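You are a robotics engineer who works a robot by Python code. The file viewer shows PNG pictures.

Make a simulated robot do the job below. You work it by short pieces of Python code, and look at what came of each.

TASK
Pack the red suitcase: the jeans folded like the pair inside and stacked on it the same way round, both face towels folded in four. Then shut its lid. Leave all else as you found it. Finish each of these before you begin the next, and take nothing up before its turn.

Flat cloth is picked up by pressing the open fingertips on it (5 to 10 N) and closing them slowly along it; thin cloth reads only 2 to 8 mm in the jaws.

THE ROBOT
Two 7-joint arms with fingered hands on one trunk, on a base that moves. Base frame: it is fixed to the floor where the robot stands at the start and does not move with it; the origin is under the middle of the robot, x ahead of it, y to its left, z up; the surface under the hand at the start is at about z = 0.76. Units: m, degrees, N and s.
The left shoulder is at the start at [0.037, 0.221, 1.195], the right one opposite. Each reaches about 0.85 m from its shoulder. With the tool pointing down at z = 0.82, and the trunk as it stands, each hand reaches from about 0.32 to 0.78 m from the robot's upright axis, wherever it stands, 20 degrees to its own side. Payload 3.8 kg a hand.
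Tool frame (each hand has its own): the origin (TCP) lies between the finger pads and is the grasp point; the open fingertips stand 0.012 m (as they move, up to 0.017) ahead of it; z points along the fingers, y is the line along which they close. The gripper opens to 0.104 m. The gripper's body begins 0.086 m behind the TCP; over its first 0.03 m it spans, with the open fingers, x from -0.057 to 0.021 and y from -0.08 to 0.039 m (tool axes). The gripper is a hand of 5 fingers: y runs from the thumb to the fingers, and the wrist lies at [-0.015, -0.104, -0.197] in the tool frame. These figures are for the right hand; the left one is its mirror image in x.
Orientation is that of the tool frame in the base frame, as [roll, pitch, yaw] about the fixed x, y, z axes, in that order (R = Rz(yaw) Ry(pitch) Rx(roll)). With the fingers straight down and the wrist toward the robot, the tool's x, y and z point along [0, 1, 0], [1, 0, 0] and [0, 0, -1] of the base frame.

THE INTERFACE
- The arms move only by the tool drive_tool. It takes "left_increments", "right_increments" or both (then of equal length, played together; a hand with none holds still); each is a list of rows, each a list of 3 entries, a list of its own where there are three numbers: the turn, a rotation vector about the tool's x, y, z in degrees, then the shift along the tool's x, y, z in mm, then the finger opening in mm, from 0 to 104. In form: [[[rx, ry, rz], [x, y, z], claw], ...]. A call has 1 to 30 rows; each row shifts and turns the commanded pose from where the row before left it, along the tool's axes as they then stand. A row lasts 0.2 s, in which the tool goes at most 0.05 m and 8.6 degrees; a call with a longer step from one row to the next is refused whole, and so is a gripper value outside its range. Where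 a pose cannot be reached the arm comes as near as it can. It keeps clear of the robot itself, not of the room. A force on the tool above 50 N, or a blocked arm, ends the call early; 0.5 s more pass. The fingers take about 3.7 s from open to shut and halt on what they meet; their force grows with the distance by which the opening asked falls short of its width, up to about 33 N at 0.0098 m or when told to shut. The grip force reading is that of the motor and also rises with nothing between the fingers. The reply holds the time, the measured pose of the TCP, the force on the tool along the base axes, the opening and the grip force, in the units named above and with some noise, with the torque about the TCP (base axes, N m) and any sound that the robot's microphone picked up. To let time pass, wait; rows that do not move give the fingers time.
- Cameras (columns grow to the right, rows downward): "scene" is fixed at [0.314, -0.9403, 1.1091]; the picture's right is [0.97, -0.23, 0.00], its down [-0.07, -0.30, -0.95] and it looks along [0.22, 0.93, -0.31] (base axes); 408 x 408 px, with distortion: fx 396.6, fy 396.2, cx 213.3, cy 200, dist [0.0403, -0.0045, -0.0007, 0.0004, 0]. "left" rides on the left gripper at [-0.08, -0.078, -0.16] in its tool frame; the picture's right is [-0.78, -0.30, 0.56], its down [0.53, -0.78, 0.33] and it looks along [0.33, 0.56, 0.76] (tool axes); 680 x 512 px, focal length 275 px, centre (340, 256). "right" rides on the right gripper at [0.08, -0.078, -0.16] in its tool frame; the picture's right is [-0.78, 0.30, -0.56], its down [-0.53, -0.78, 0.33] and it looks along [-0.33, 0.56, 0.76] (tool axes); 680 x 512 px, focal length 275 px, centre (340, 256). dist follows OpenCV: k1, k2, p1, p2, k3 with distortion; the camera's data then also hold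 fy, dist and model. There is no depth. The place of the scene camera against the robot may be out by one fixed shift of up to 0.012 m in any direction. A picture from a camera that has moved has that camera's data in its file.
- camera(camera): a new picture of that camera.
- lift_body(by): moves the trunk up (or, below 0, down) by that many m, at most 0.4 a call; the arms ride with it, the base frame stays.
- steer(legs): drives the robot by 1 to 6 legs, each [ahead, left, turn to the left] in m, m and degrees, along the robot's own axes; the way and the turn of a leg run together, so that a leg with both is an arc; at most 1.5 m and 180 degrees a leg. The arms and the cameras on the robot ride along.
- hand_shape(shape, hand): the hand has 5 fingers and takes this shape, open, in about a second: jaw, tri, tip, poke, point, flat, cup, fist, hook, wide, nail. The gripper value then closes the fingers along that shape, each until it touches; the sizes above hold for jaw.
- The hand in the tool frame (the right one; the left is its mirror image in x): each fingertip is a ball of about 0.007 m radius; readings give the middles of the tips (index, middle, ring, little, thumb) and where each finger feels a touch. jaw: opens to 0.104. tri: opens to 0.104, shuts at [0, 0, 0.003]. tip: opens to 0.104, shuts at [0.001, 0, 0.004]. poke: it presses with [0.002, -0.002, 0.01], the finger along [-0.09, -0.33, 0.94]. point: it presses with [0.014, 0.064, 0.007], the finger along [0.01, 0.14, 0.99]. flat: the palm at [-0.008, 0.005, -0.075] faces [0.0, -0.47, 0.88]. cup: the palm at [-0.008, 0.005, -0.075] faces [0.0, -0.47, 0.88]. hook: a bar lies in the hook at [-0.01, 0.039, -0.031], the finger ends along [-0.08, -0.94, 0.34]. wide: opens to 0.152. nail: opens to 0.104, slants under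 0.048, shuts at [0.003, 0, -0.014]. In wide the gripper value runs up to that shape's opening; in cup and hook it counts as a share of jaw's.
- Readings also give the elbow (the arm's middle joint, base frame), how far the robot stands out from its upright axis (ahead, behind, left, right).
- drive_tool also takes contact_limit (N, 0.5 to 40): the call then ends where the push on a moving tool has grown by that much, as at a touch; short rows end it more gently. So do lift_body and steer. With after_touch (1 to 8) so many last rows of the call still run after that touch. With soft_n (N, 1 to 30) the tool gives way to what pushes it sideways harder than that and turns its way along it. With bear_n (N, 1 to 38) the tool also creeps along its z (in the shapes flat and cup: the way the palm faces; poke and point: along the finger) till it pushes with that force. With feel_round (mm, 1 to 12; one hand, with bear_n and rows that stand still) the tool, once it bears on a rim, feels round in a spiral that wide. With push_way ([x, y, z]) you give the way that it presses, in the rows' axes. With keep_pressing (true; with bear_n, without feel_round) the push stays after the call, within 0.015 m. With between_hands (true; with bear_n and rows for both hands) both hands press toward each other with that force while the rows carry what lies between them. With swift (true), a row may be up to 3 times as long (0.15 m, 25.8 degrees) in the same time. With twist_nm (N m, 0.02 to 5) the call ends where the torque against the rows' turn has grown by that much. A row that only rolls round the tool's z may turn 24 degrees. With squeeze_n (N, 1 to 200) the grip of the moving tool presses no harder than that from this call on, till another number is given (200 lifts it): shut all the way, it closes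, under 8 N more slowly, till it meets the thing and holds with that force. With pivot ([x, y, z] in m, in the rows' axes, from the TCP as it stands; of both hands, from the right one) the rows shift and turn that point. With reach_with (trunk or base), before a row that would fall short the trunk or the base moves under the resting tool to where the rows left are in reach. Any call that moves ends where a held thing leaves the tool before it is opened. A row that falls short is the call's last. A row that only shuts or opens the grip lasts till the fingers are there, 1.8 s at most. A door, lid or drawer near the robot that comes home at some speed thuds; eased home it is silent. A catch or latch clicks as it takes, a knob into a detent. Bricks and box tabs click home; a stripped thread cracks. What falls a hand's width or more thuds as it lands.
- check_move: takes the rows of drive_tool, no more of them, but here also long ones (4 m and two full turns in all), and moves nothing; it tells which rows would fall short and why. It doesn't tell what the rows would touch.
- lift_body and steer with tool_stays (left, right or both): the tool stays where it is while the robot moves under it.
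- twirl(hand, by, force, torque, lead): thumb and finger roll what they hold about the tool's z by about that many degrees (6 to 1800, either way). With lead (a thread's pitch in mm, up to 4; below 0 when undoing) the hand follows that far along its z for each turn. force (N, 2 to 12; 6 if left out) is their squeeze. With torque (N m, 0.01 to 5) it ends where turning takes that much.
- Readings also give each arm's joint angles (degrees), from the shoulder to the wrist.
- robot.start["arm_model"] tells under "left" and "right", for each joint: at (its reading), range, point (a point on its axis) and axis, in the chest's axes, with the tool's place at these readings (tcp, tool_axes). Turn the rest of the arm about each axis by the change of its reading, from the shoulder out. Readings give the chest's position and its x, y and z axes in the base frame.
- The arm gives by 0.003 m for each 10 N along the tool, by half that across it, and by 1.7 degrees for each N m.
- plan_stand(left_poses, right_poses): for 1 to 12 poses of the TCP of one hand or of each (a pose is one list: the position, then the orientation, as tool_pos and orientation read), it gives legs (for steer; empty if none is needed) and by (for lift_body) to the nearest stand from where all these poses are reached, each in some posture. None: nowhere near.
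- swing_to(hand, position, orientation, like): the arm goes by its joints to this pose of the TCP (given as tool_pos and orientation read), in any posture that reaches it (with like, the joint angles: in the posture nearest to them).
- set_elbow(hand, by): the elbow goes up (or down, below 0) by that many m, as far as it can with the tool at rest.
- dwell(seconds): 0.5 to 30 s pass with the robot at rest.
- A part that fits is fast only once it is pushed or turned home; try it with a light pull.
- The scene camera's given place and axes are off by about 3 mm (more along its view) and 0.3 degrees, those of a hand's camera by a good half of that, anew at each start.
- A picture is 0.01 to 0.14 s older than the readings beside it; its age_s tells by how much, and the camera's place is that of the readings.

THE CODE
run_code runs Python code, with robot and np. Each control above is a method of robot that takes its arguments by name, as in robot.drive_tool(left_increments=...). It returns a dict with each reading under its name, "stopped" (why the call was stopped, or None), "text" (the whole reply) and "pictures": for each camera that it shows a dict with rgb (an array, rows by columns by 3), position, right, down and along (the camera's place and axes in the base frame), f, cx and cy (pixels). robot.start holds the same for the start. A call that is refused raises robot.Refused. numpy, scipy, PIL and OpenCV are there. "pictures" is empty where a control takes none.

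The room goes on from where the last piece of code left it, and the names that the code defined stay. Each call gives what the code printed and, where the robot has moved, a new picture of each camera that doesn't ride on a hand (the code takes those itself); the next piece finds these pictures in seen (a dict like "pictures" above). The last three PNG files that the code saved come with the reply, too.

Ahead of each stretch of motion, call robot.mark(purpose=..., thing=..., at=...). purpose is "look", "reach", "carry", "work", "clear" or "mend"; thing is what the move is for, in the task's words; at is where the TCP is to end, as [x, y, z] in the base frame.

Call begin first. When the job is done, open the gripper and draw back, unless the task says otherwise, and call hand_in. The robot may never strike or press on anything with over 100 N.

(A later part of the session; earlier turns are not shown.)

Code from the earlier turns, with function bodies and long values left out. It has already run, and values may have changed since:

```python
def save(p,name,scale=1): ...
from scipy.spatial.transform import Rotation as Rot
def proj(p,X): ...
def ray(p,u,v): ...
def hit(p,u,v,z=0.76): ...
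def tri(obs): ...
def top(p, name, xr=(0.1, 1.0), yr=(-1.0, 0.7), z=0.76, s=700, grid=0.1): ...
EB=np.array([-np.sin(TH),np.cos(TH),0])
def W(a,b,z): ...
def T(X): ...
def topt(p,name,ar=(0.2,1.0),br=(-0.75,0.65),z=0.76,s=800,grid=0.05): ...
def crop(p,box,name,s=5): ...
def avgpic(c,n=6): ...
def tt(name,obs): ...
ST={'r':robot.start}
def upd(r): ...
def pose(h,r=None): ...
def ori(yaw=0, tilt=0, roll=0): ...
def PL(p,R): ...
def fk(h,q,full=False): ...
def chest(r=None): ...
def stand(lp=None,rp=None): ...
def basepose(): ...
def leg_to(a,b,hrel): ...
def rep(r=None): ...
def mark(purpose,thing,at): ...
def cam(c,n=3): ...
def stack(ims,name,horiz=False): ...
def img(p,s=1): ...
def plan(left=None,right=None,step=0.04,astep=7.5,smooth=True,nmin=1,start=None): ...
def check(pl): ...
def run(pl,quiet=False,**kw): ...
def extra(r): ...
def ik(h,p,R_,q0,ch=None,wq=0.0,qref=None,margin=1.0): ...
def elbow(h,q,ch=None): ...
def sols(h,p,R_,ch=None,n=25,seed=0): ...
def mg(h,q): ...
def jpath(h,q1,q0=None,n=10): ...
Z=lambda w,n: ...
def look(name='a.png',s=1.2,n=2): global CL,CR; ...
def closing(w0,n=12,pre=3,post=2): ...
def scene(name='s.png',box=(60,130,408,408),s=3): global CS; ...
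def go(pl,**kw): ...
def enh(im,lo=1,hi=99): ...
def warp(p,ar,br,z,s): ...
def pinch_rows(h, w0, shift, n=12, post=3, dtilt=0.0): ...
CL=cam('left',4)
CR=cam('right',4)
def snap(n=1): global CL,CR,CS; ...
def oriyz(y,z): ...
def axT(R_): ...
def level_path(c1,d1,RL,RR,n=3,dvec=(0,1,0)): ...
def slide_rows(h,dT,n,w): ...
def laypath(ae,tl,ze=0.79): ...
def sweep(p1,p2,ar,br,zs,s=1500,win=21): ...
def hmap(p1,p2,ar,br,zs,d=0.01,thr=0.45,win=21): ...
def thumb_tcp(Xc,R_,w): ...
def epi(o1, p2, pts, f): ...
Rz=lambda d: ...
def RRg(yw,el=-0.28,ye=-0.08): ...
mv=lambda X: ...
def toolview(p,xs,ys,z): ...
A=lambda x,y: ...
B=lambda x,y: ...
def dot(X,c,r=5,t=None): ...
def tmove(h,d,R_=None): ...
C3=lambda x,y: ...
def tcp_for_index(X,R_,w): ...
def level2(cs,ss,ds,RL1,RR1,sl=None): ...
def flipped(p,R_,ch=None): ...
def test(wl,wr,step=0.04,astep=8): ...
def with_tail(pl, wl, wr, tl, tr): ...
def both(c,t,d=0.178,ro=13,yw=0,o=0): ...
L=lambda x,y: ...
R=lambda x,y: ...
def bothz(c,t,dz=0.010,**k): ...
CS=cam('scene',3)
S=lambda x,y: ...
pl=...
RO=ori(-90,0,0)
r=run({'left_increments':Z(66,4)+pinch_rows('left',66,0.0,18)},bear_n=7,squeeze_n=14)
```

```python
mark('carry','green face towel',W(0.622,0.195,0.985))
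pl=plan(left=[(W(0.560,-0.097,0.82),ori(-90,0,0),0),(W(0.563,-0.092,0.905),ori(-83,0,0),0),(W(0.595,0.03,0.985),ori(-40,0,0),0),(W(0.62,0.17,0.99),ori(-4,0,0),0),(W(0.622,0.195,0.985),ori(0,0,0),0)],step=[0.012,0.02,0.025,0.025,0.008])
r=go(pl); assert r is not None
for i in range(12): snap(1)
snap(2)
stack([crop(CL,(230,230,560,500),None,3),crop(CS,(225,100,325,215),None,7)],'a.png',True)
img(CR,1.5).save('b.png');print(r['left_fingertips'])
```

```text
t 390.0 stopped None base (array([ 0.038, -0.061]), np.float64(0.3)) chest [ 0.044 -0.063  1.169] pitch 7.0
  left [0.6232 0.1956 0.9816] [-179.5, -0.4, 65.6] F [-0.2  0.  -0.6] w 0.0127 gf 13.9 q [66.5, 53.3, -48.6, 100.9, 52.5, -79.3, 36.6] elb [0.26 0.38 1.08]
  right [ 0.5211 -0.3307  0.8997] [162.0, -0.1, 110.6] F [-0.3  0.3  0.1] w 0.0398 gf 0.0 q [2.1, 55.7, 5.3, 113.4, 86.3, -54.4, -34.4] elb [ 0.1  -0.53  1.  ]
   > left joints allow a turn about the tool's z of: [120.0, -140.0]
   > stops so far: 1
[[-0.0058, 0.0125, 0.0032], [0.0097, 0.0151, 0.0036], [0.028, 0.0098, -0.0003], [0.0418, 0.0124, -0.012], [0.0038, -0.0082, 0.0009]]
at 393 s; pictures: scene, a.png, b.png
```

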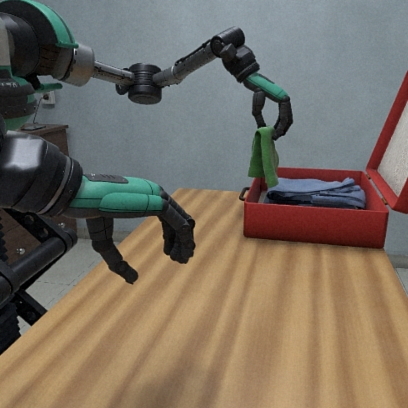

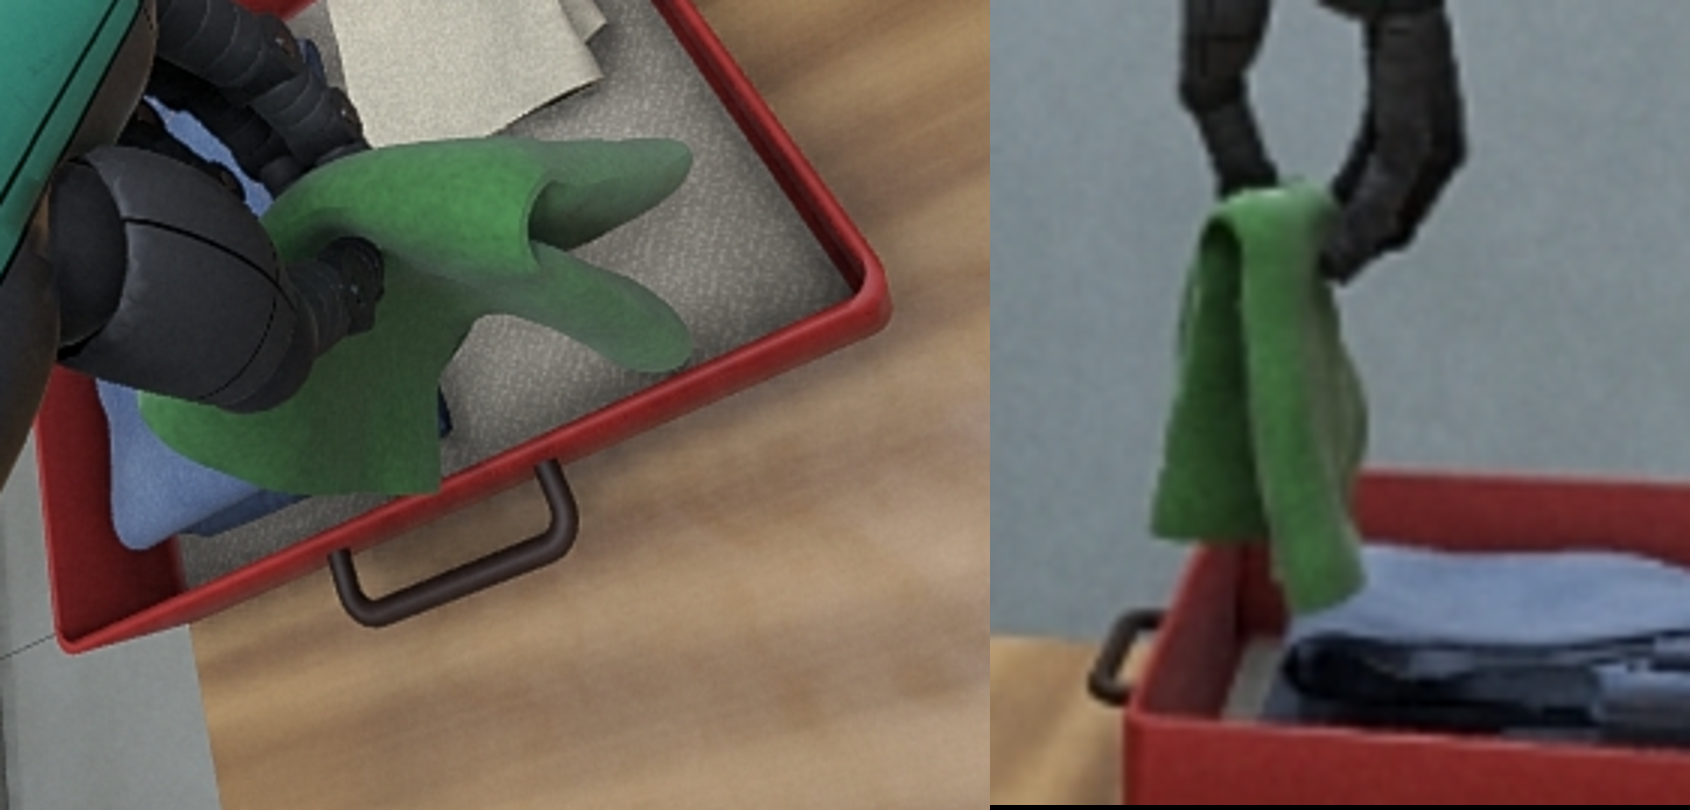

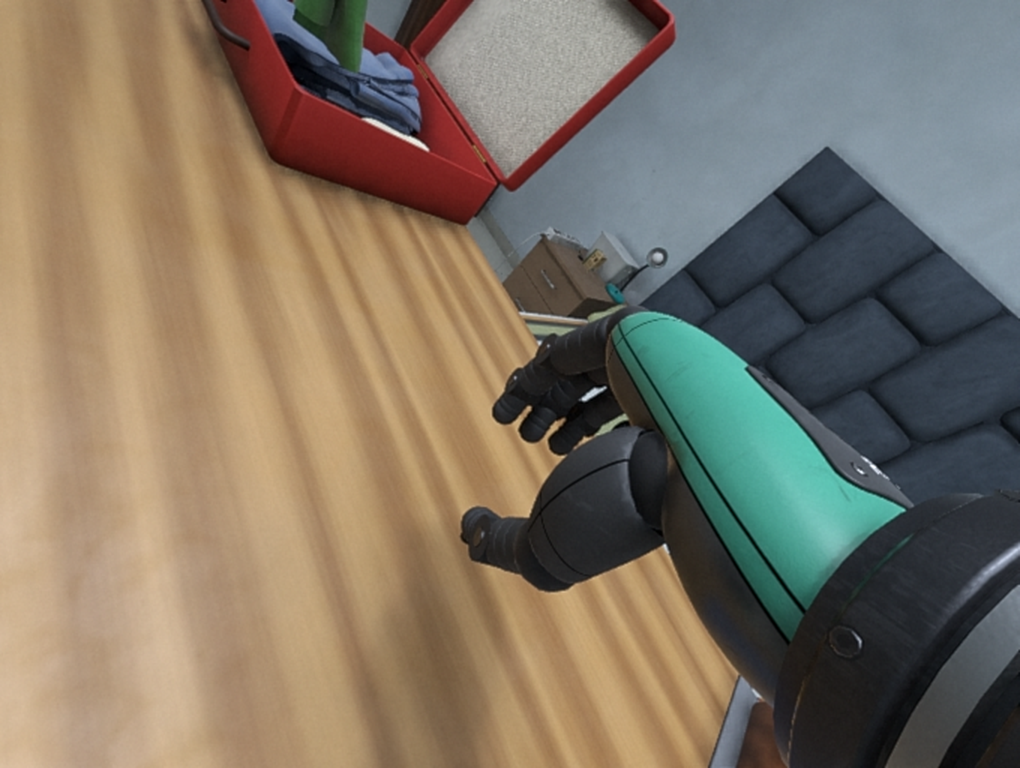

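```python
S=lambda x,y:(CS,225+(x-990)/7,100+y/7); L=lambda x,y:(CL,230+x/3,230+y/3); R=lambda x,y:(CR,x/1.5,y/1.5)
tt('thumb half fold corner',[S(1155,535),L(680,365),R(296,12)])
tt('finger half fold corner',[S(1305,610),L(692,158),R(355,70)])
tt('top fold corner',[S(1225,215),L(530,205)])
o=L(441,491);d=ray(*o)
for z in (0.90,0.89,0.88,0.87): X=hit(*o,z);print(np.round(T(X),3),np.round((proj(CS,X)-[225,100])*7+[990,0]),np.round(proj(CR,X)*1.5))
o=L(145,420)
for z in (1.0,0.98,0.96): X=hit(*o,z);print(np.round(T(X),3),np.round((proj(CS,X)-[225,100])*7+[990,0]))
o=L(478,315)
for z in (0.89,0.88): X=hit(*o,z);print(np.round(T(X),3),np.round((proj(CS,X)-[225,100])*7+[990,0]),np.round(proj(CR,X)*1.5))
crop(CR,(170,0,270,70),'b.png',10);
```

```text
thumb half fold corner [0.584 0.161 0.879] [array([-0.2,  0.4]), array([-0.2, -0.5]), array([ 0.1, -0.8])]
finger half fold corner [0.637 0.127 0.868] [array([ 0.7, -0.6]), array([1. , 0.5]), array([-0.6,  0.4])]
top fold corner [0.605 0.152 0.987] [array([ 0.5, -0.2]), array([1.3, 1.5])]
[0.576 0.236 0.9  ] [1158.  426.] [272. -58.]
[0.577 0.241 0.89 ] [1163.  451.] [269. -48.]
[0.579 0.246 0.88 ] [1167.  476.] [266. -39.]
[0.58  0.251 0.87 ] [1170.  500.] [263. -30.]
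[0.602 0.249 1.   ] [1245.  136.]
[0.609 0.268 0.98 ] [1269.  188.]
[0.617 0.287 0.96 ] [1291.  237.]
[0.619 0.207 0.89 ] [1274.  478.] [320.  -3.]
[0.622 0.211 0.88 ] [1282.  504.] [318.   7.]
at 393 s; pictures: b.png
```

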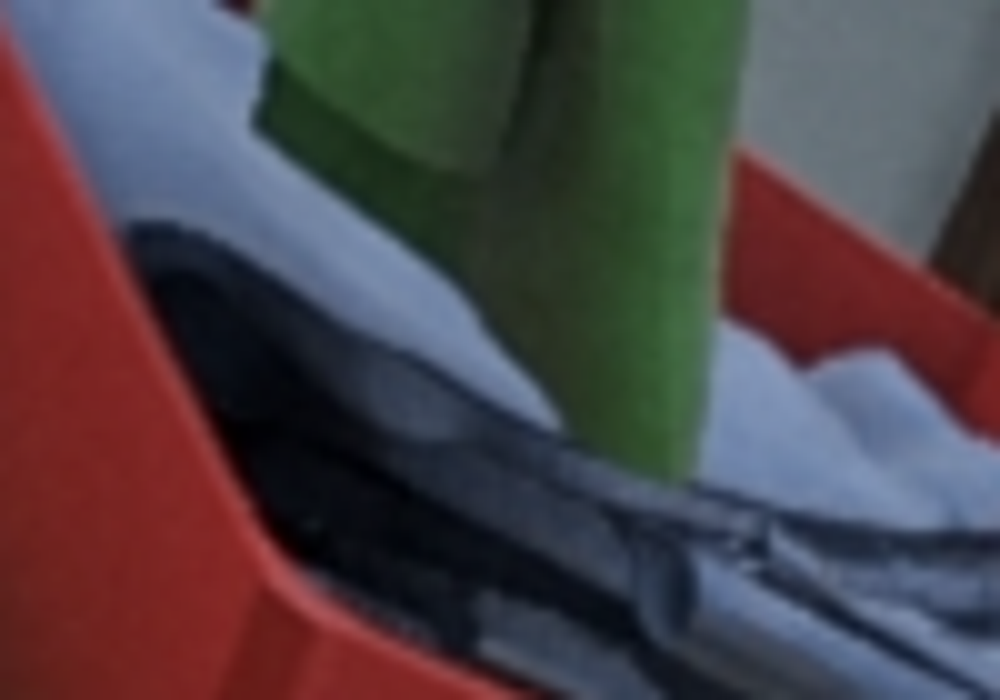

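```python
d=ray(CR,195.3,12.5);o=CR['position']
for b in (0.23,0.245,0.26): X=o+d*((W(0,b,0)-o)@EB)/(d@EB);print(np.round(T(X),3),np.round((proj(CS,X)-[225,100])*7+[990,0]),np.round((proj(CL,X)-230)*3))
mark('carry','green face towel',W(0.70,0.197,0.80))
pl=plan(left=[(W(0.646,0.197,0.965),ori(0,0,0),0),(W(0.646,0.197,0.932),ori(0,0,0),0),(W(0.614,0.197,0.912),ori(0,-3,0),0)],step=[0.009,0.01,0.007])
r=go(pl); assert r is not None
snap(2)
stack([crop(CL,(230,230,560,500),None,3),crop(CS,(225,120,325,235),None,7)],'a.png',True);
```

```text
[0.61 0.23 0.85] [1249.  571.] [482. 377.]
[0.616 0.245 0.846] [1268.  573.] [447. 378.]
[0.622 0.26  0.841] [1287.  575.] [415. 380.]
t 396.0 stopped None base (array([ 0.038, -0.061]), np.float64(0.3)) chest [ 0.044 -0.063  1.169] pitch 7.0
  left [0.6136 0.1969 0.9125] [-177.3, 0.0, 65.2] F [ 0.   0.  -0.6] w 0.0127 gf 14.2 q [60.2, 54.5, -51.6, 100.5, 50.4, -72.6, 37.9] elb [0.24 0.38 1.07]
  right [ 0.5211 -0.3307  0.8998] [162.0, -0.1, 110.6] F [-0.3  0.3  0. ] w 0.0398 gf 0.0 q [2.1, 55.7, 5.3, 113.4, 86.3, -54.4, -34.4] elb [ 0.1  -0.53  1.  ]
   > left joints allow a turn about the tool's z of: [120.0, -140.0]
   > stops so far: 1
at 397 s; pictures: scene, a.png
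```

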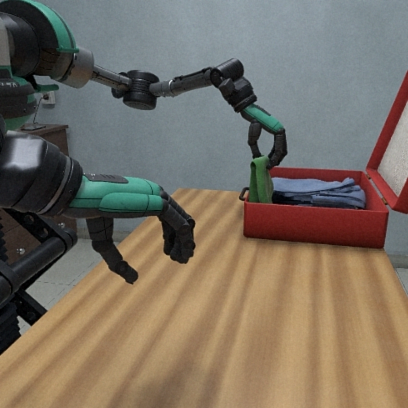

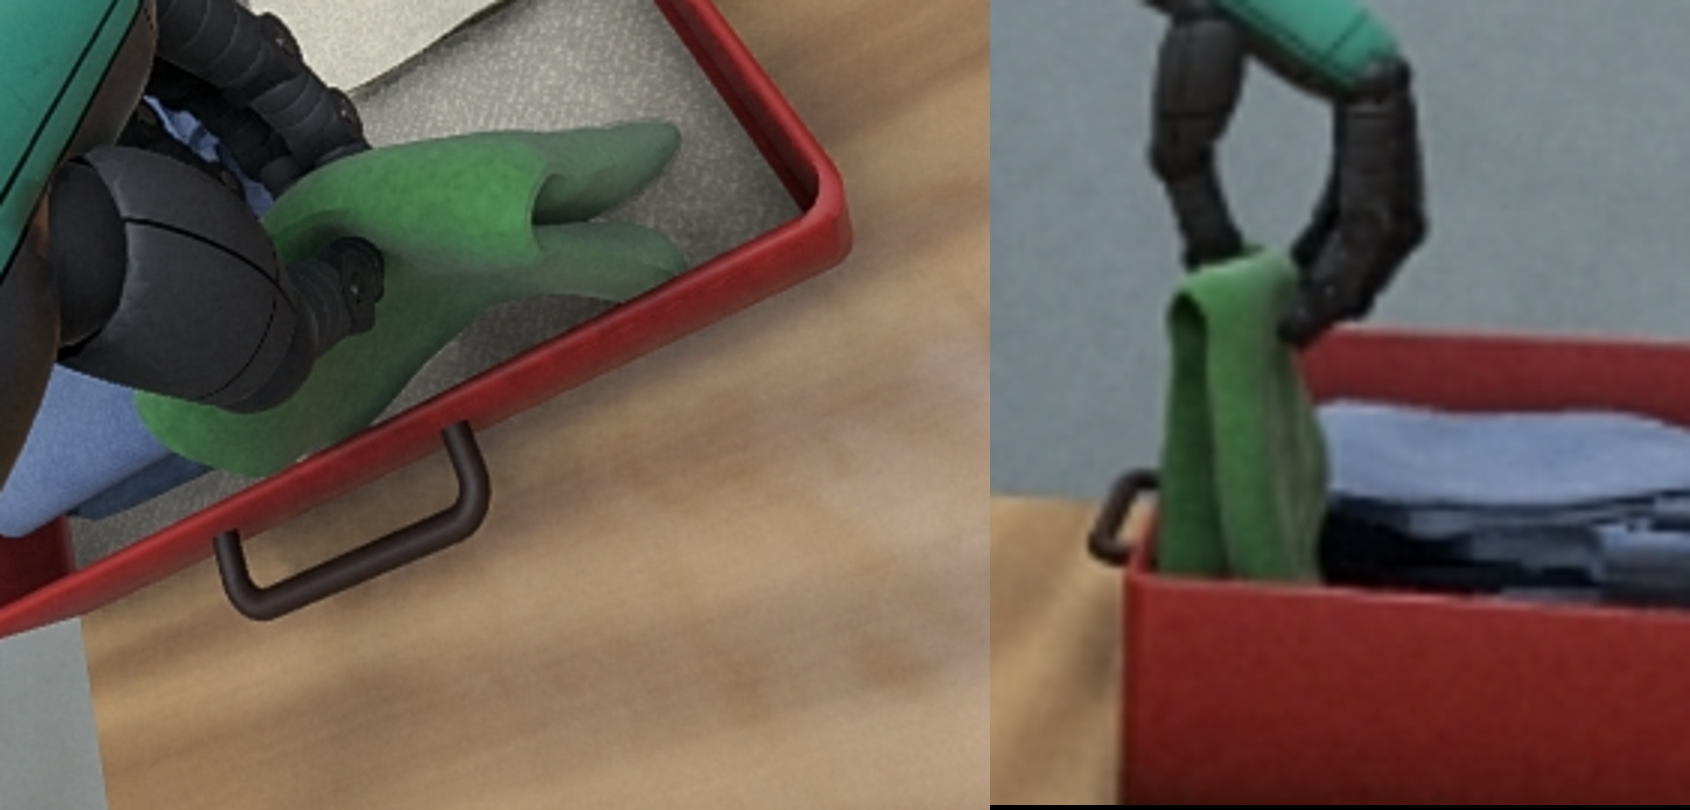

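```python
mark('carry','green face towel',W(0.712,0.197,0.80))
pl=plan(left=[(W(0.605,0.197,0.904),ori(0,-4,0),0),(W(0.608,0.197,0.888),ori(0,-5,0),0),(W(0.632,0.197,0.877),ori(0,-6,0),0),(W(0.657,0.197,0.866),ori(0,-8,0),0),(W(0.685,0.197,0.835),ori(0,-11,0),0),(W(0.708,0.197,0.803),ori(0,-14,0),0)],step=[0.007,0.007,0.008,0.009,0.011,0.01])
r=go(pl); assert r is not None
snap(2)
crop(CL,(200,180,600,512),'a.png',3)
topt(CL,'t.png',(0.56,0.90),(0.08,0.34),0.785,2500,0.02);
```

```text
t 401.3 stopped None base (array([ 0.038, -0.061]), np.float64(0.3)) chest [ 0.044 -0.063  1.169] pitch 7.0
  left [0.7081 0.197  0.8029] [-165.7, 0.3, 65.7] F [-0.2  0.2 -0.3] w 0.0124 gf 14.0 q [69.3, 25.6, -55.6, 46.2, 52.1, -65.0, 15.1] elb [0.33 0.26 1.05]
  right [ 0.5213 -0.3308  0.8996] [162.0, -0.1, 110.6] F [-0.3  0.3  0. ] w 0.0398 gf 0.1 q [2.1, 55.7, 5.3, 113.4, 86.3, -54.4, -34.4] elb [ 0.1  -0.53  1.  ]
   > left joints allow a turn about the tool's z of: [30.0, -50.0]
   > stops so far: 1
at 401 s; pictures: scene, a.png, t.png
```

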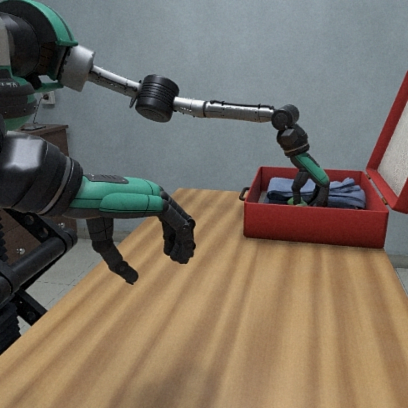

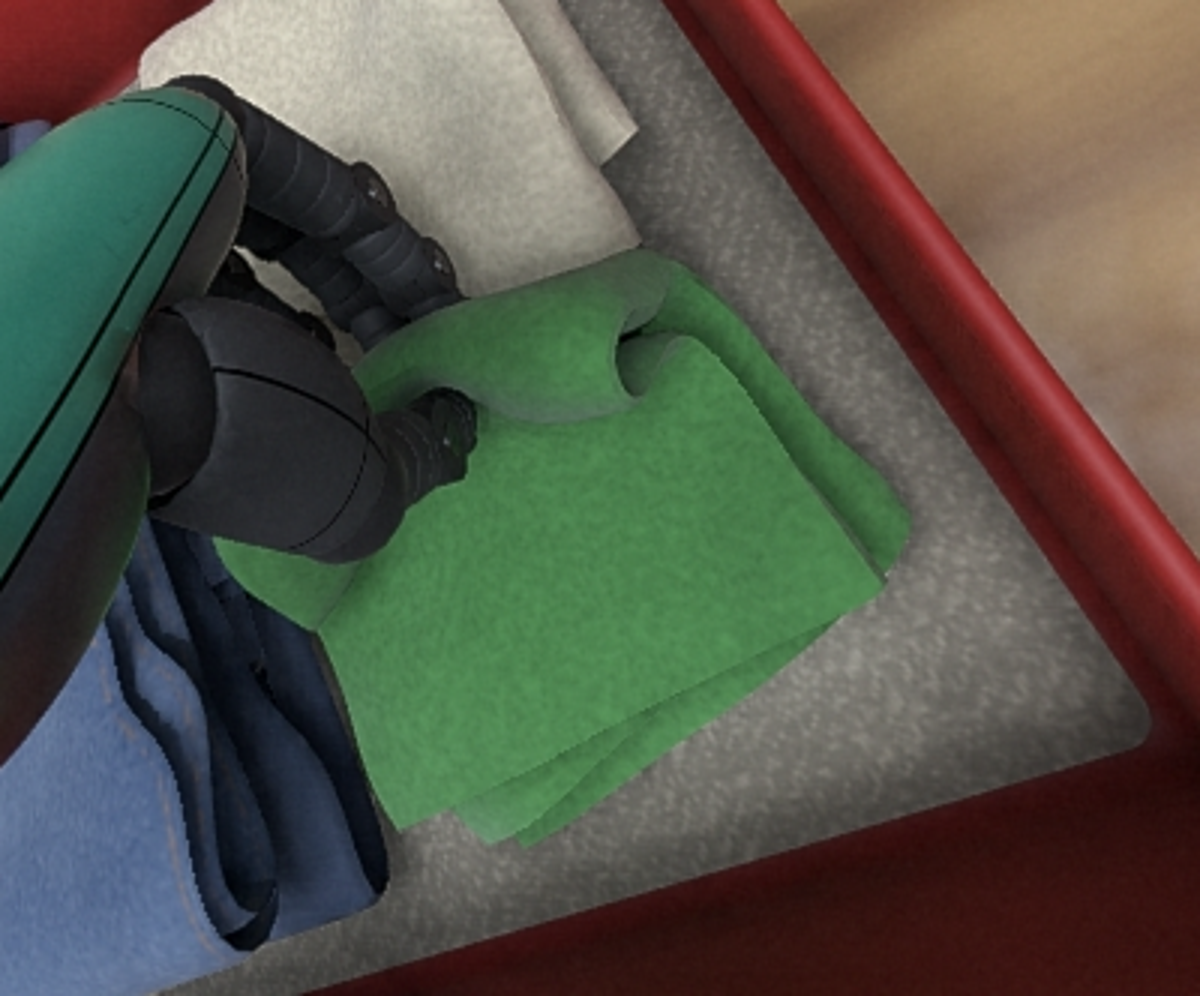

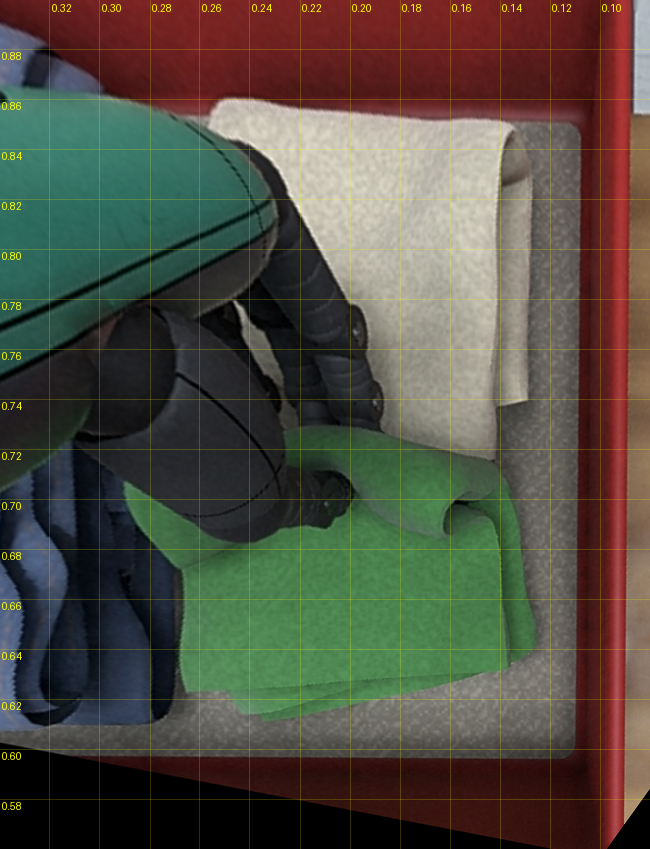

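```python
mark('carry','green face towel',W(0.692,0.197,0.794))
r=go(plan(left=[(W(0.705,0.197,0.796),ori(0,-12,0),0),(W(0.690,0.197,0.794),ori(0,-8,0),0)],step=0.004),contact_limit=5); assert r is not None
snap(2)
t0=topt(CL,None,(0.56,0.90),(0.08,0.34),0.785,2500,0.02);t0.save('t.png')
crop(CL,(200,180,600,512),'a.png',3);
```

```text
t 403.0 stopped None base (array([ 0.038, -0.061]), np.float64(0.3)) chest [ 0.044 -0.063  1.169] pitch 7.0
  left [0.6895 0.1964 0.7935] [-171.9, -0.2, 65.3] F [0.2 0.3 0.6] w 0.0124 gf 13.8 q [62.9, 34.8, -57.7, 63.8, 48.9, -60.5, 24.7] elb [0.3  0.31 1.04]
  right [ 0.5211 -0.3307  0.8998] [162.0, -0.1, 110.6] F [-0.2  0.5 -0.1] w 0.0398 gf 0.1 q [2.1, 55.8, 5.4, 113.5, 86.3, -54.5, -34.3] elb [ 0.1  -0.53  1.  ]
   > left joints allow a turn about the tool's z of: [50.0, -70.0]
   > stops so far: 1
at 403 s; pictures: scene, t.png, a.png
```

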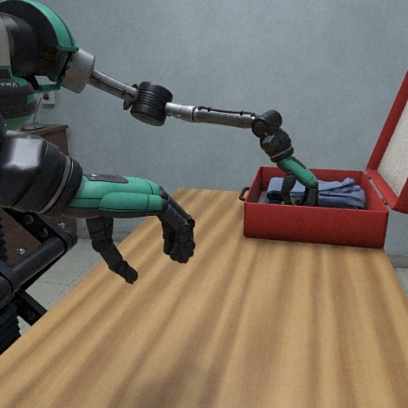

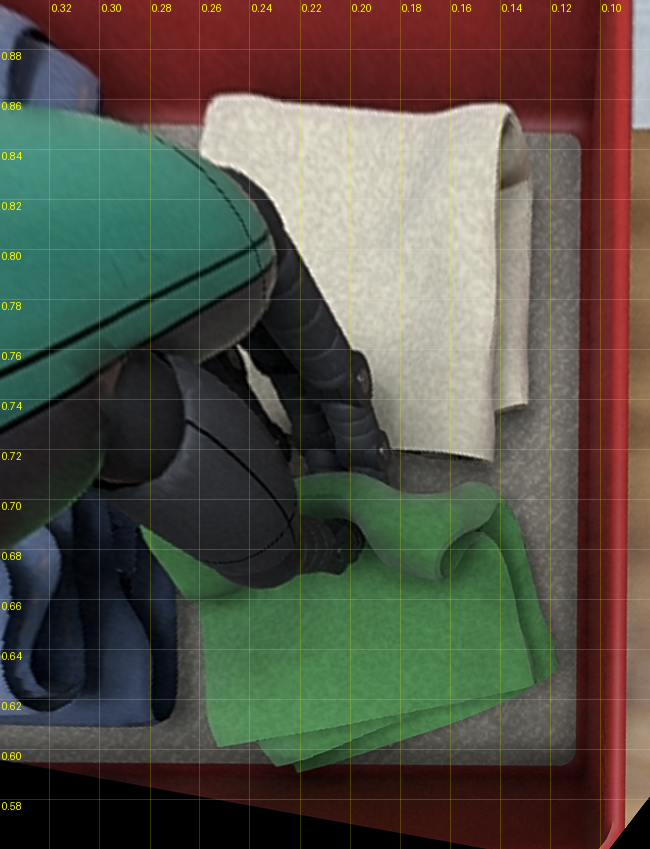

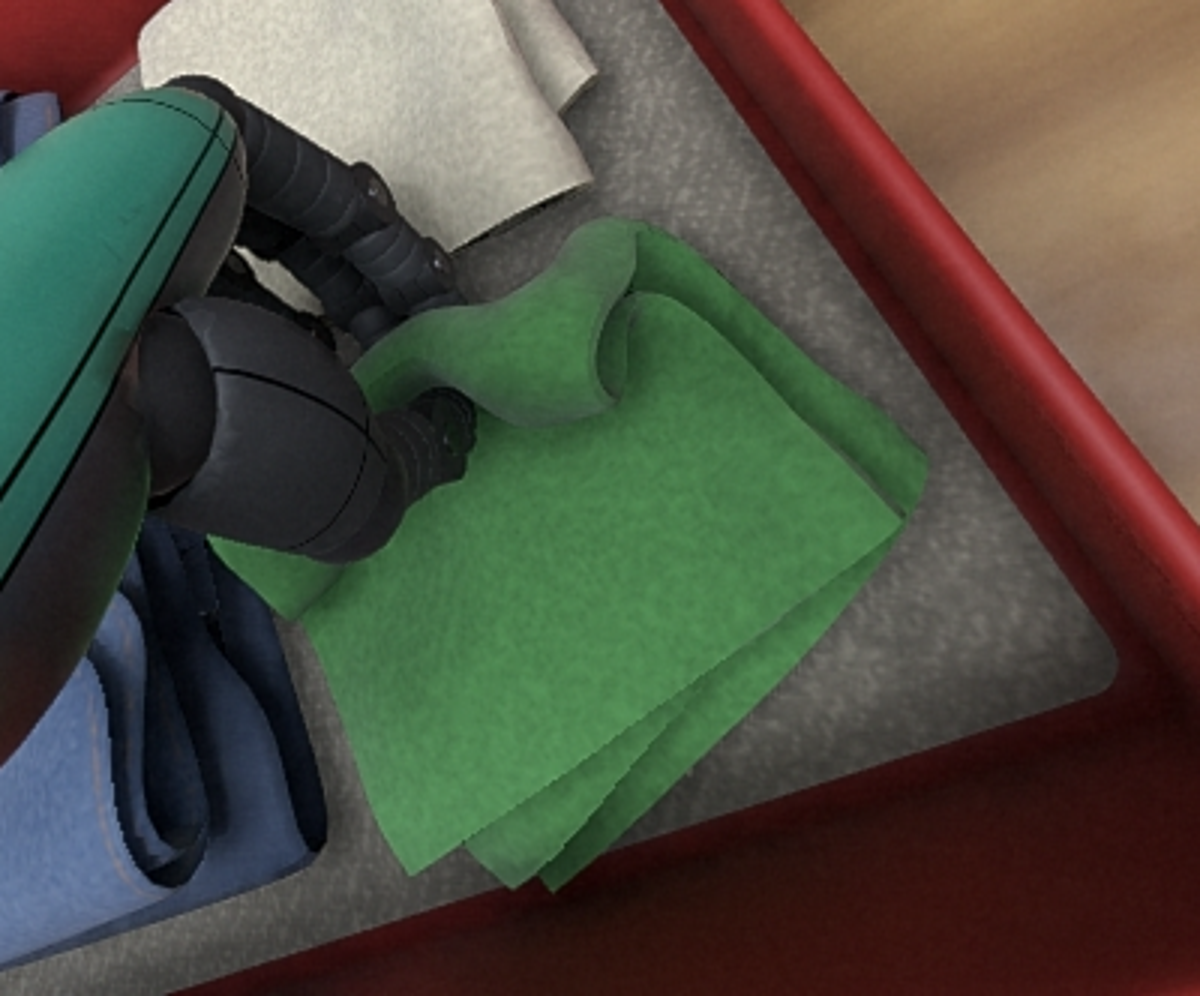

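```python
mark('clear','green face towel',W(0.69,0.20,0.885))
r=go(plan(left=[(W(0.694,0.197,0.798),ori(0,-5,0),18),(W(0.702,0.197,0.811),ori(0,0,0),36),(W(0.70,0.198,0.885),ori(0,3,0),40)],step=[0.0016,0.004,0.013]))
assert r is not None
snap(3)
CLa=CL
crop(CL,(200,180,600,512),'a.png',3)
topt(CL,'t.png',(0.56,0.90),(0.08,0.34),0.785,2500,0.02);
```

```text
t 406.3 stopped None base (array([ 0.038, -0.061]), np.float64(0.3)) chest [ 0.044 -0.063  1.169] pitch 7.0
  left [0.6995 0.1986 0.8855] [176.5, -0.1, 65.7] F [-0.3  0.4 -0.4] w 0.0391 gf 0.1 q [63.0, 43.0, -53.3, 80.6, 43.7, -61.4, 31.9] elb [0.28 0.34 1.05]
  right [ 0.5211 -0.3308  0.8996] [162.0, -0.2, 110.7] F [-0.3  0.3 -0.2] w 0.0398 gf 0.1 q [2.1, 55.8, 5.4, 113.4, 86.3, -54.5, -34.3] elb [ 0.1  -0.53  1.  ]
   > left joints allow a turn about the tool's z of: [70.0, -100.0]
   > stops so far: 1
at 406 s; pictures: scene, a.png, t.png
```

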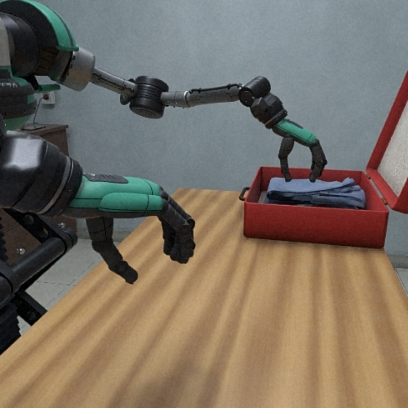

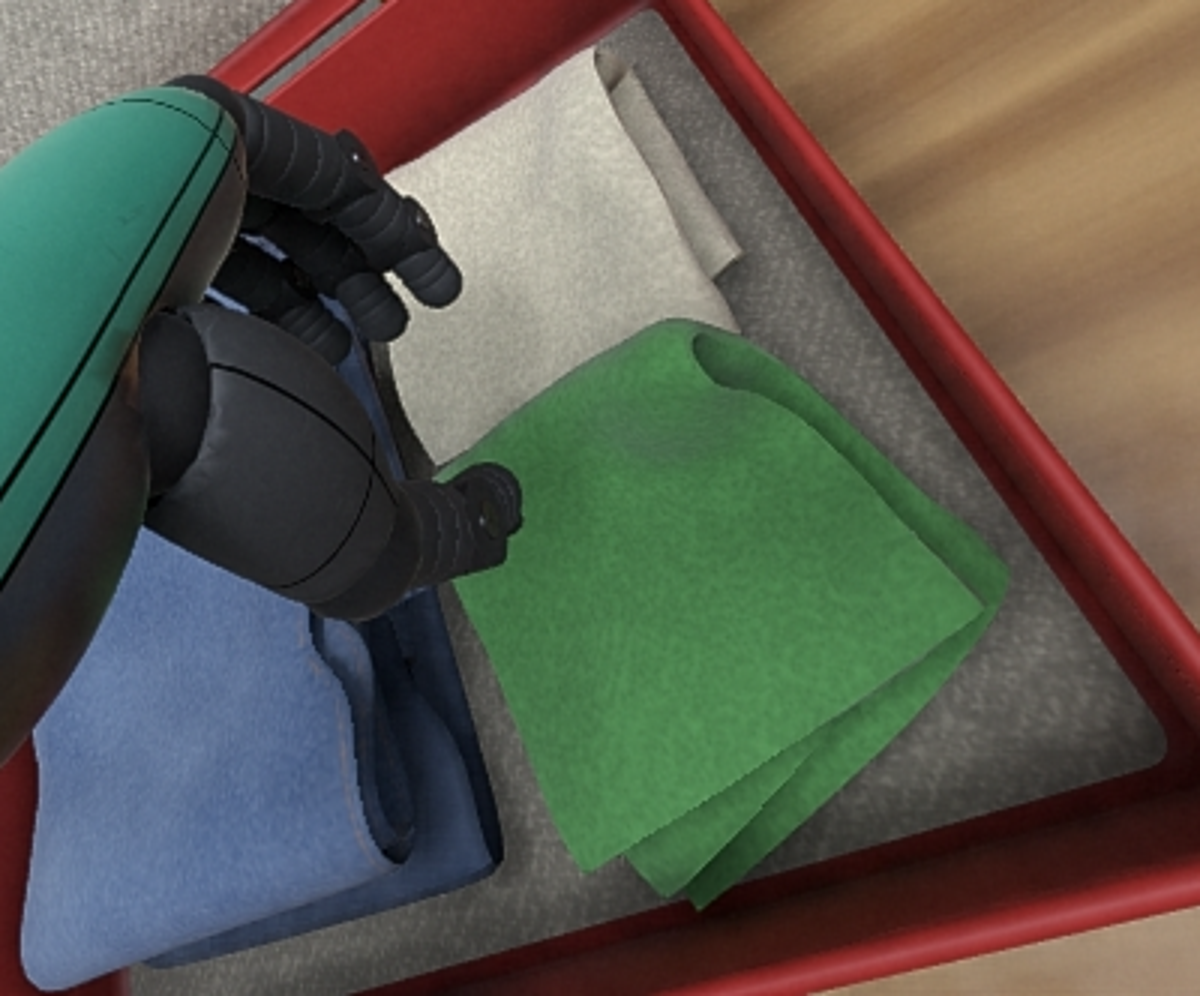

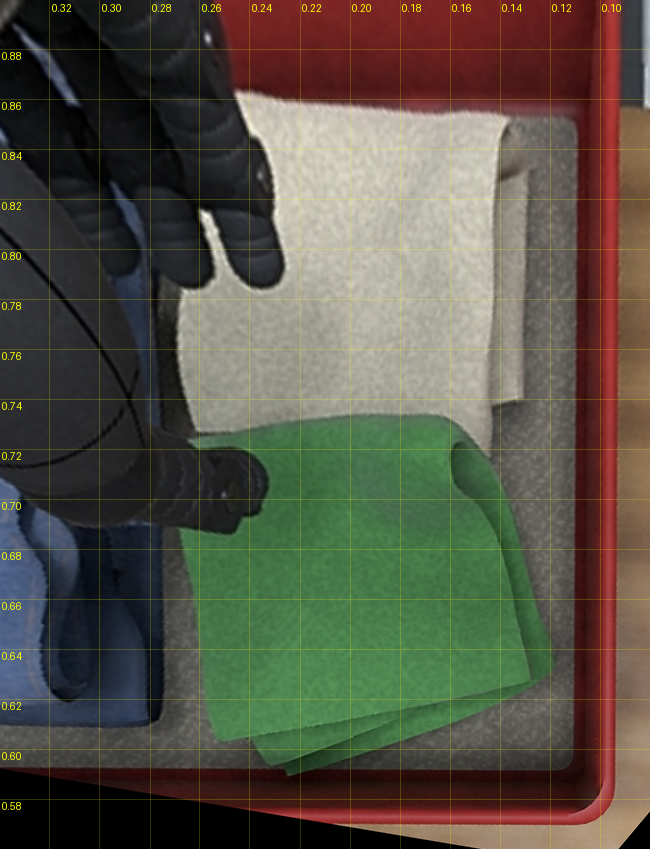

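```python
print(ST['r']['text'])
snap(2)
stack([img(CL,1.3),img(CR,1.3)],'a.png',True)
img(CS,2).save('s.png')
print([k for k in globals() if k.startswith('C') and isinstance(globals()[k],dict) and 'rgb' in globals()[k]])
print(stand(lp=[list(W(0.99,0.285,1.15))+list(ori(0,60,0).as_euler('xyz',degrees=True))]))
```

```text
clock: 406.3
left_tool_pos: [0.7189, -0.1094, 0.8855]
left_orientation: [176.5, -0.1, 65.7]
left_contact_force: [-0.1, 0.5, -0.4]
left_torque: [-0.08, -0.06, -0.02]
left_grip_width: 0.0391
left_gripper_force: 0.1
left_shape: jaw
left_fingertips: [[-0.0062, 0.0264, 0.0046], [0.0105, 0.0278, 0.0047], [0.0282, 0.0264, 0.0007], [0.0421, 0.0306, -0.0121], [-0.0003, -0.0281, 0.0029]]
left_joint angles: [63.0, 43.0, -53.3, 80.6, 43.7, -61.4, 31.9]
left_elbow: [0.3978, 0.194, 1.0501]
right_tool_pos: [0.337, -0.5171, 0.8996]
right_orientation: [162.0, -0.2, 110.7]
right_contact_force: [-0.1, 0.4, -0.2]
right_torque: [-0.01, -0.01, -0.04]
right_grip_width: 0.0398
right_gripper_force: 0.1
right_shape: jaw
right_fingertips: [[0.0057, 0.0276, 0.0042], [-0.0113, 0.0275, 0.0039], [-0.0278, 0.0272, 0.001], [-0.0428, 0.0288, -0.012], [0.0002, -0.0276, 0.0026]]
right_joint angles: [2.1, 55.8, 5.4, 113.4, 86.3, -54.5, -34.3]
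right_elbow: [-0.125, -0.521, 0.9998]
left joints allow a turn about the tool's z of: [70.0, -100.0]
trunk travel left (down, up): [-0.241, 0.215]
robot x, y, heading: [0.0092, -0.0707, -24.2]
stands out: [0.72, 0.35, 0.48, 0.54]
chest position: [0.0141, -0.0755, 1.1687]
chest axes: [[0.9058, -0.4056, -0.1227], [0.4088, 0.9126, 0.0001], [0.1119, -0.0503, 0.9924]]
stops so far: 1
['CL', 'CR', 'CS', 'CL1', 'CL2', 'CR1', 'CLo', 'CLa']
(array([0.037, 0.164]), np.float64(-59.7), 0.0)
at 406 s; pictures: scene, a.png, s.png
```

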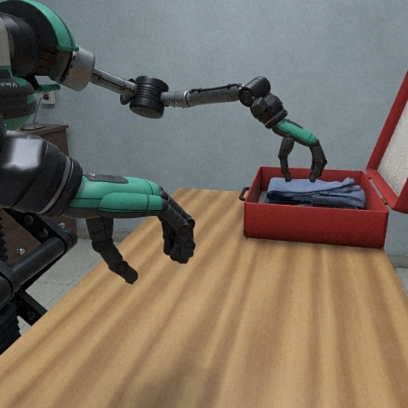

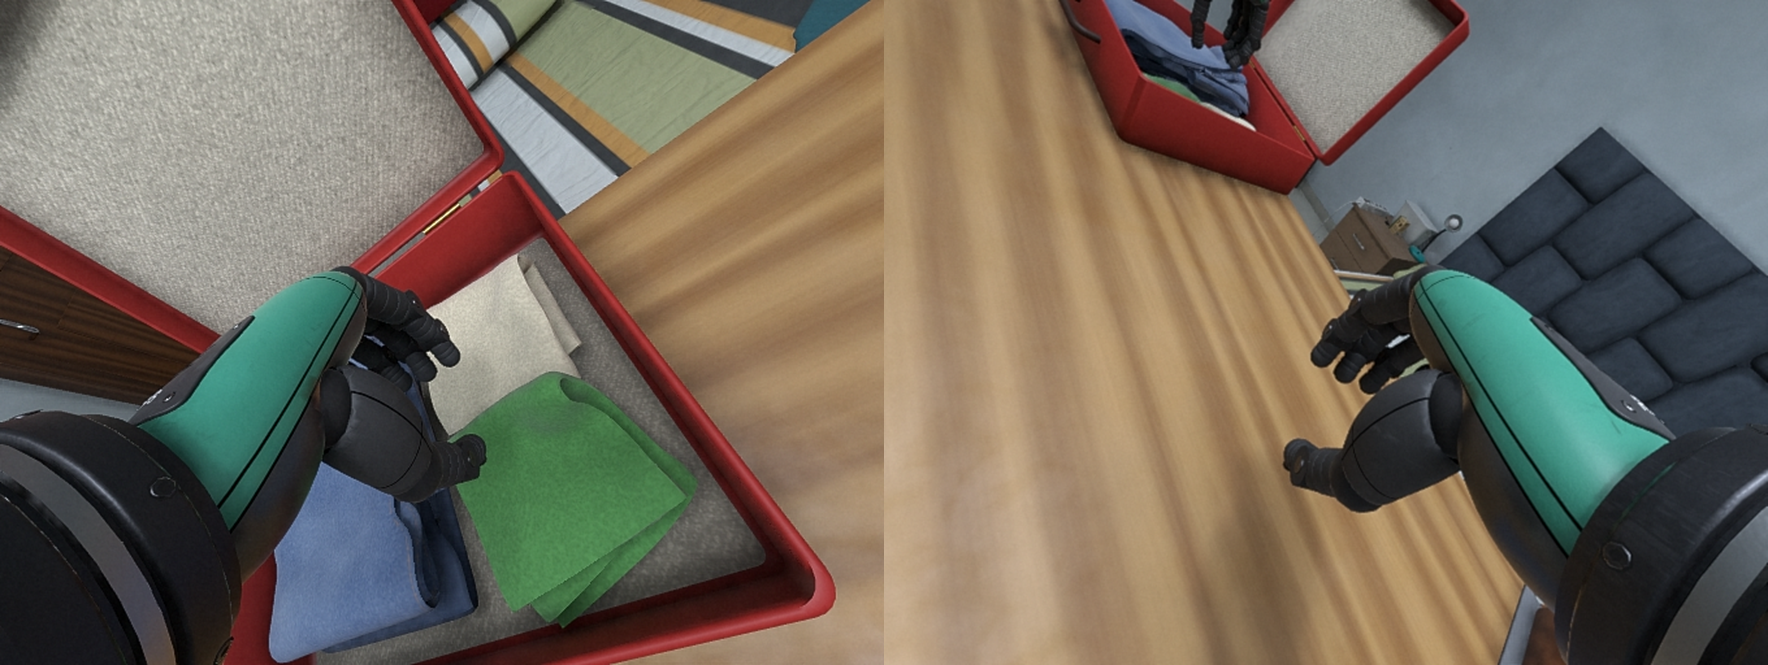

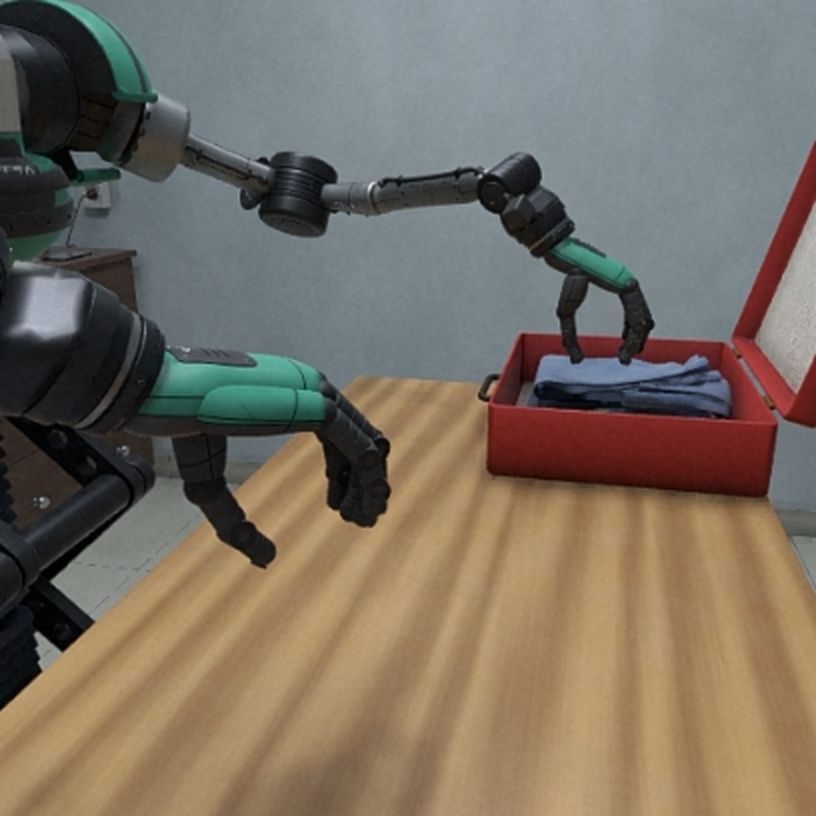

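```python
def atb(o,b):
    p,u,v=o;d=ray(p,u,v);oo=p['position'];return np.round(T(oo+d*((W(0,b,0)-oo)@EB)/(d@EB)),3)
for b in (0.0,0.04,0.08): print('knee',atb((CS,77,241),b))
crop(CS,(0,170,130,350),'s.png',5)
cp,cR=chest();bx=W(0.038,-0.061,0)
def chest_at(a,b,hd):
    Rr=Rot.from_euler('z',hd-0.3,degrees=True);return (W(a,b,0)+Rr.apply(cp-bx),Rr.as_matrix()@cR)
HG=np.array([0.893,0.84])
def tabpos(th,r=0.32,off=0.01):
    # th: lid angle from shut (deg); off: distance from the rim plane toward the shell
    t=np.radians(th);return HG+r*np.array([-np.cos(t),np.sin(t)])+off*np.array([np.sin(t),np.cos(t)])
for st in [(0.02,0.10,-35),(0.01,0.12,-45),(0.02,0.04,-40)]:
    ch=chest_at(*st);q=np.array([70,20,-40,40,30,-10,0.]);print(st)
    for th,tl in [(107,45),(90,40),(70,35),(50,40),(30,50),(15,55),(0,60)]:
        a,z=tabpos(th);q,e,ea=ik('left',W(a,0.285,z),ori(0,tl,0),q,ch);print('  ',th,round(a,3),round(z,3),np.round(q),round(e,1),round(ea,1),np.round(elbow('left',q,ch),2))
```

```text
knee [0.23  0.    0.758]
knee [0.206 0.04  0.738]
knee [0.181 0.08  0.719]
(0.02, 0.1, -35)
   107 0.996 1.143 [ 76.  48. -15.  40.  21. -29.  11.] 0.0 0.0 [0.47 0.31 1.12]
   90 0.903 1.16 [ 50.  61.  -4.  77.  24. -51.  26.] 0.0 0.0 [0.43 0.39 1.08]
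   70 0.793 1.144 [ 10.  68.  27. 106.  30. -65.  38.] 0.0 0.0 [0.37 0.46 1.07]
   50 0.695 1.092 [ -9.  44.  44. 132.  18. -67.  33.] 0.0 0.0 [0.28 0.45 0.97]
   30 0.621 1.009 [-34.  22.  40. 143. -12. -39.  50.] 4.7 0.8 [0.13 0.45 0.95]
   15 0.586 0.932 [-34.  -3.  33. 138. -35. -14.  53.] 0.0 0.0 [0.04 0.36 0.93]
   0 0.573 0.85 [-24. -22.  39. 123. -33.  15.  37.] 0.0 0.0 [0.03 0.25 0.91]
(0.01, 0.12, -45)
   107 0.996 1.143 [ 61.  59.  -1.  48.  21. -32.  12.] 0.0 0.0 [0.47 0.32 1.1 ]
   90 0.903 1.16 [ 35.  56.  26.  82.  19. -57.  14.] 0.0 0.0 [0.44 0.35 1.04]
   70 0.793 1.144 [ 21.  45.  43. 109.  18. -77.  11.] 0.0 0.0 [0.4  0.35 0.98]
   50 0.695 1.092 [  5.  24.  54. 134.  15. -73.   8.] 0.0 0.0 [0.3  0.34 0.91]
   30 0.621 1.009 [ -1. -16.  61. 143.  30. -41. -24.] 11.8 2.4 [0.14 0.22 0.88]
   15 0.586 0.932 [-26. -22.  48. 140.  30. -11. -18.] 0.0 0.0 [0.04 0.27 0.92]
   0 0.573 0.85 [-34. -17.  38. 124.  26.  16. -13.] 0.0 0.0 [0.03 0.31 0.93]
(0.02, 0.04, -40)
   107 0.996 1.143 [ 68.  61.  -9.  41.  37. -28.  -0.] 0.0 0.0 [0.47 0.28 1.12]
   90 0.903 1.16 [ 31.  63.  25.  77.  31. -51.  12.] 0.0 0.0 [0.42 0.33 1.06]
   70 0.793 1.144 [ 14.  50.  48. 105.  29. -72.  10.] 0.0 0.0 [0.38 0.34 1.  ]
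   50 0.695 1.092 [  0.  27.  61. 130.  28. -69.   5.] 0.0 0.0 [0.28 0.31 0.92]
   30 0.621 1.009 [-19.  -2.  62. 141.  34. -37.  -6.] 0.0 0.0 [0.12 0.26 0.89]
   15 0.586 0.932 [-36.  -9.  51. 136.  36.  -6.  -8.] 0.0 0.0 [0.04 0.28 0.94]
   0 0.573 0.85 [-41.  -6.  40. 120.  31.  19.  -6.] 0.0 0.0 [0.03 0.3  0.95]
at 406 s; pictures: s.png
```

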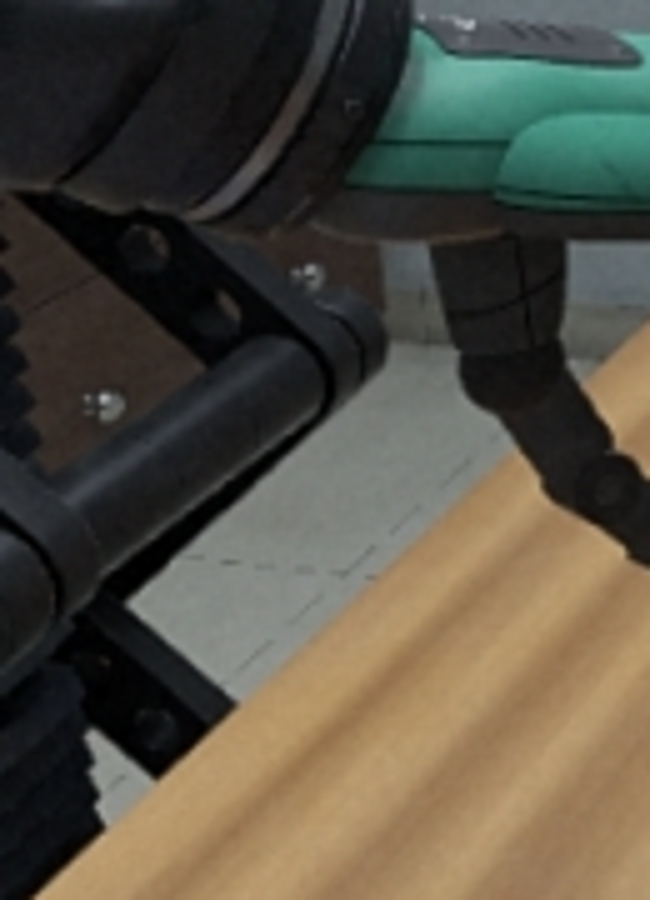

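```python
mark('reach','lid of the red suitcase',W(0.86,0.30,1.15))
r=upd(robot.steer(legs=[leg_to(0.02,0.03,-40)],tool_stays='left')); rep(); extra(r)
assert not r['stopped']
pl=plan(left=[(W(0.735,0.25,1.01),ori(0,25,0),40),(W(0.80,0.295,1.11),ori(0,42,0),40)],step=0.03)
r=go(pl); assert r is not None
CL1=cam('left',3)
img(CL1,2).save('a.png')
```

```text
t 412.6 stopped None base (array([0.021, 0.025]), np.float64(-40.1)) chest [0.026 0.024 1.17 ] pitch 7.0
  left [0.7027 0.1942 0.8849] [176.8, -0.2, 65.4] F [-0.2  0.1 -0.3] w 0.0391 gf 0.0 q [39.1, 108.0, -58.6, 111.1, 50.7, -41.1, 76.3] elb [0.37 0.4  1.23]
  right [ 0.2136 -0.4904  0.8999] [162.0, -0.1, 69.9] F [-0.3  0.6 -0.2] w 0.0398 gf 0.1 q [2.1, 55.7, 5.2, 113.3, 86.3, -54.4, -34.5] elb [-0.23 -0.37  1.  ]
   > stops so far: 1
t 415.2 stopped None base (array([0.021, 0.025]), np.float64(-40.1)) chest [0.026 0.024 1.17 ] pitch 7.0
  left [0.8004 0.2951 1.1099] [138.2, 0.1, 65.3] F [-0.2  0.2 -0.6] w 0.0393 gf 0.0 q [62.6, 121.8, -67.5, 106.9, 15.6, -26.6, 94.7] elb [0.29 0.43 1.25]
  right [ 0.2136 -0.4905  0.8999] [162.0, -0.1, 70.0] F [-0.2  0.6 -0.3] w 0.0398 gf 0.0 q [2.1, 55.7, 5.2, 113.3, 86.3, -54.4, -34.5] elb [-0.23 -0.37  1.  ]
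   > left joints allow a turn about the tool's z of: [330.0, -150.0]
   > stops so far: 1
at 415 s; pictures: scene, a.png
```

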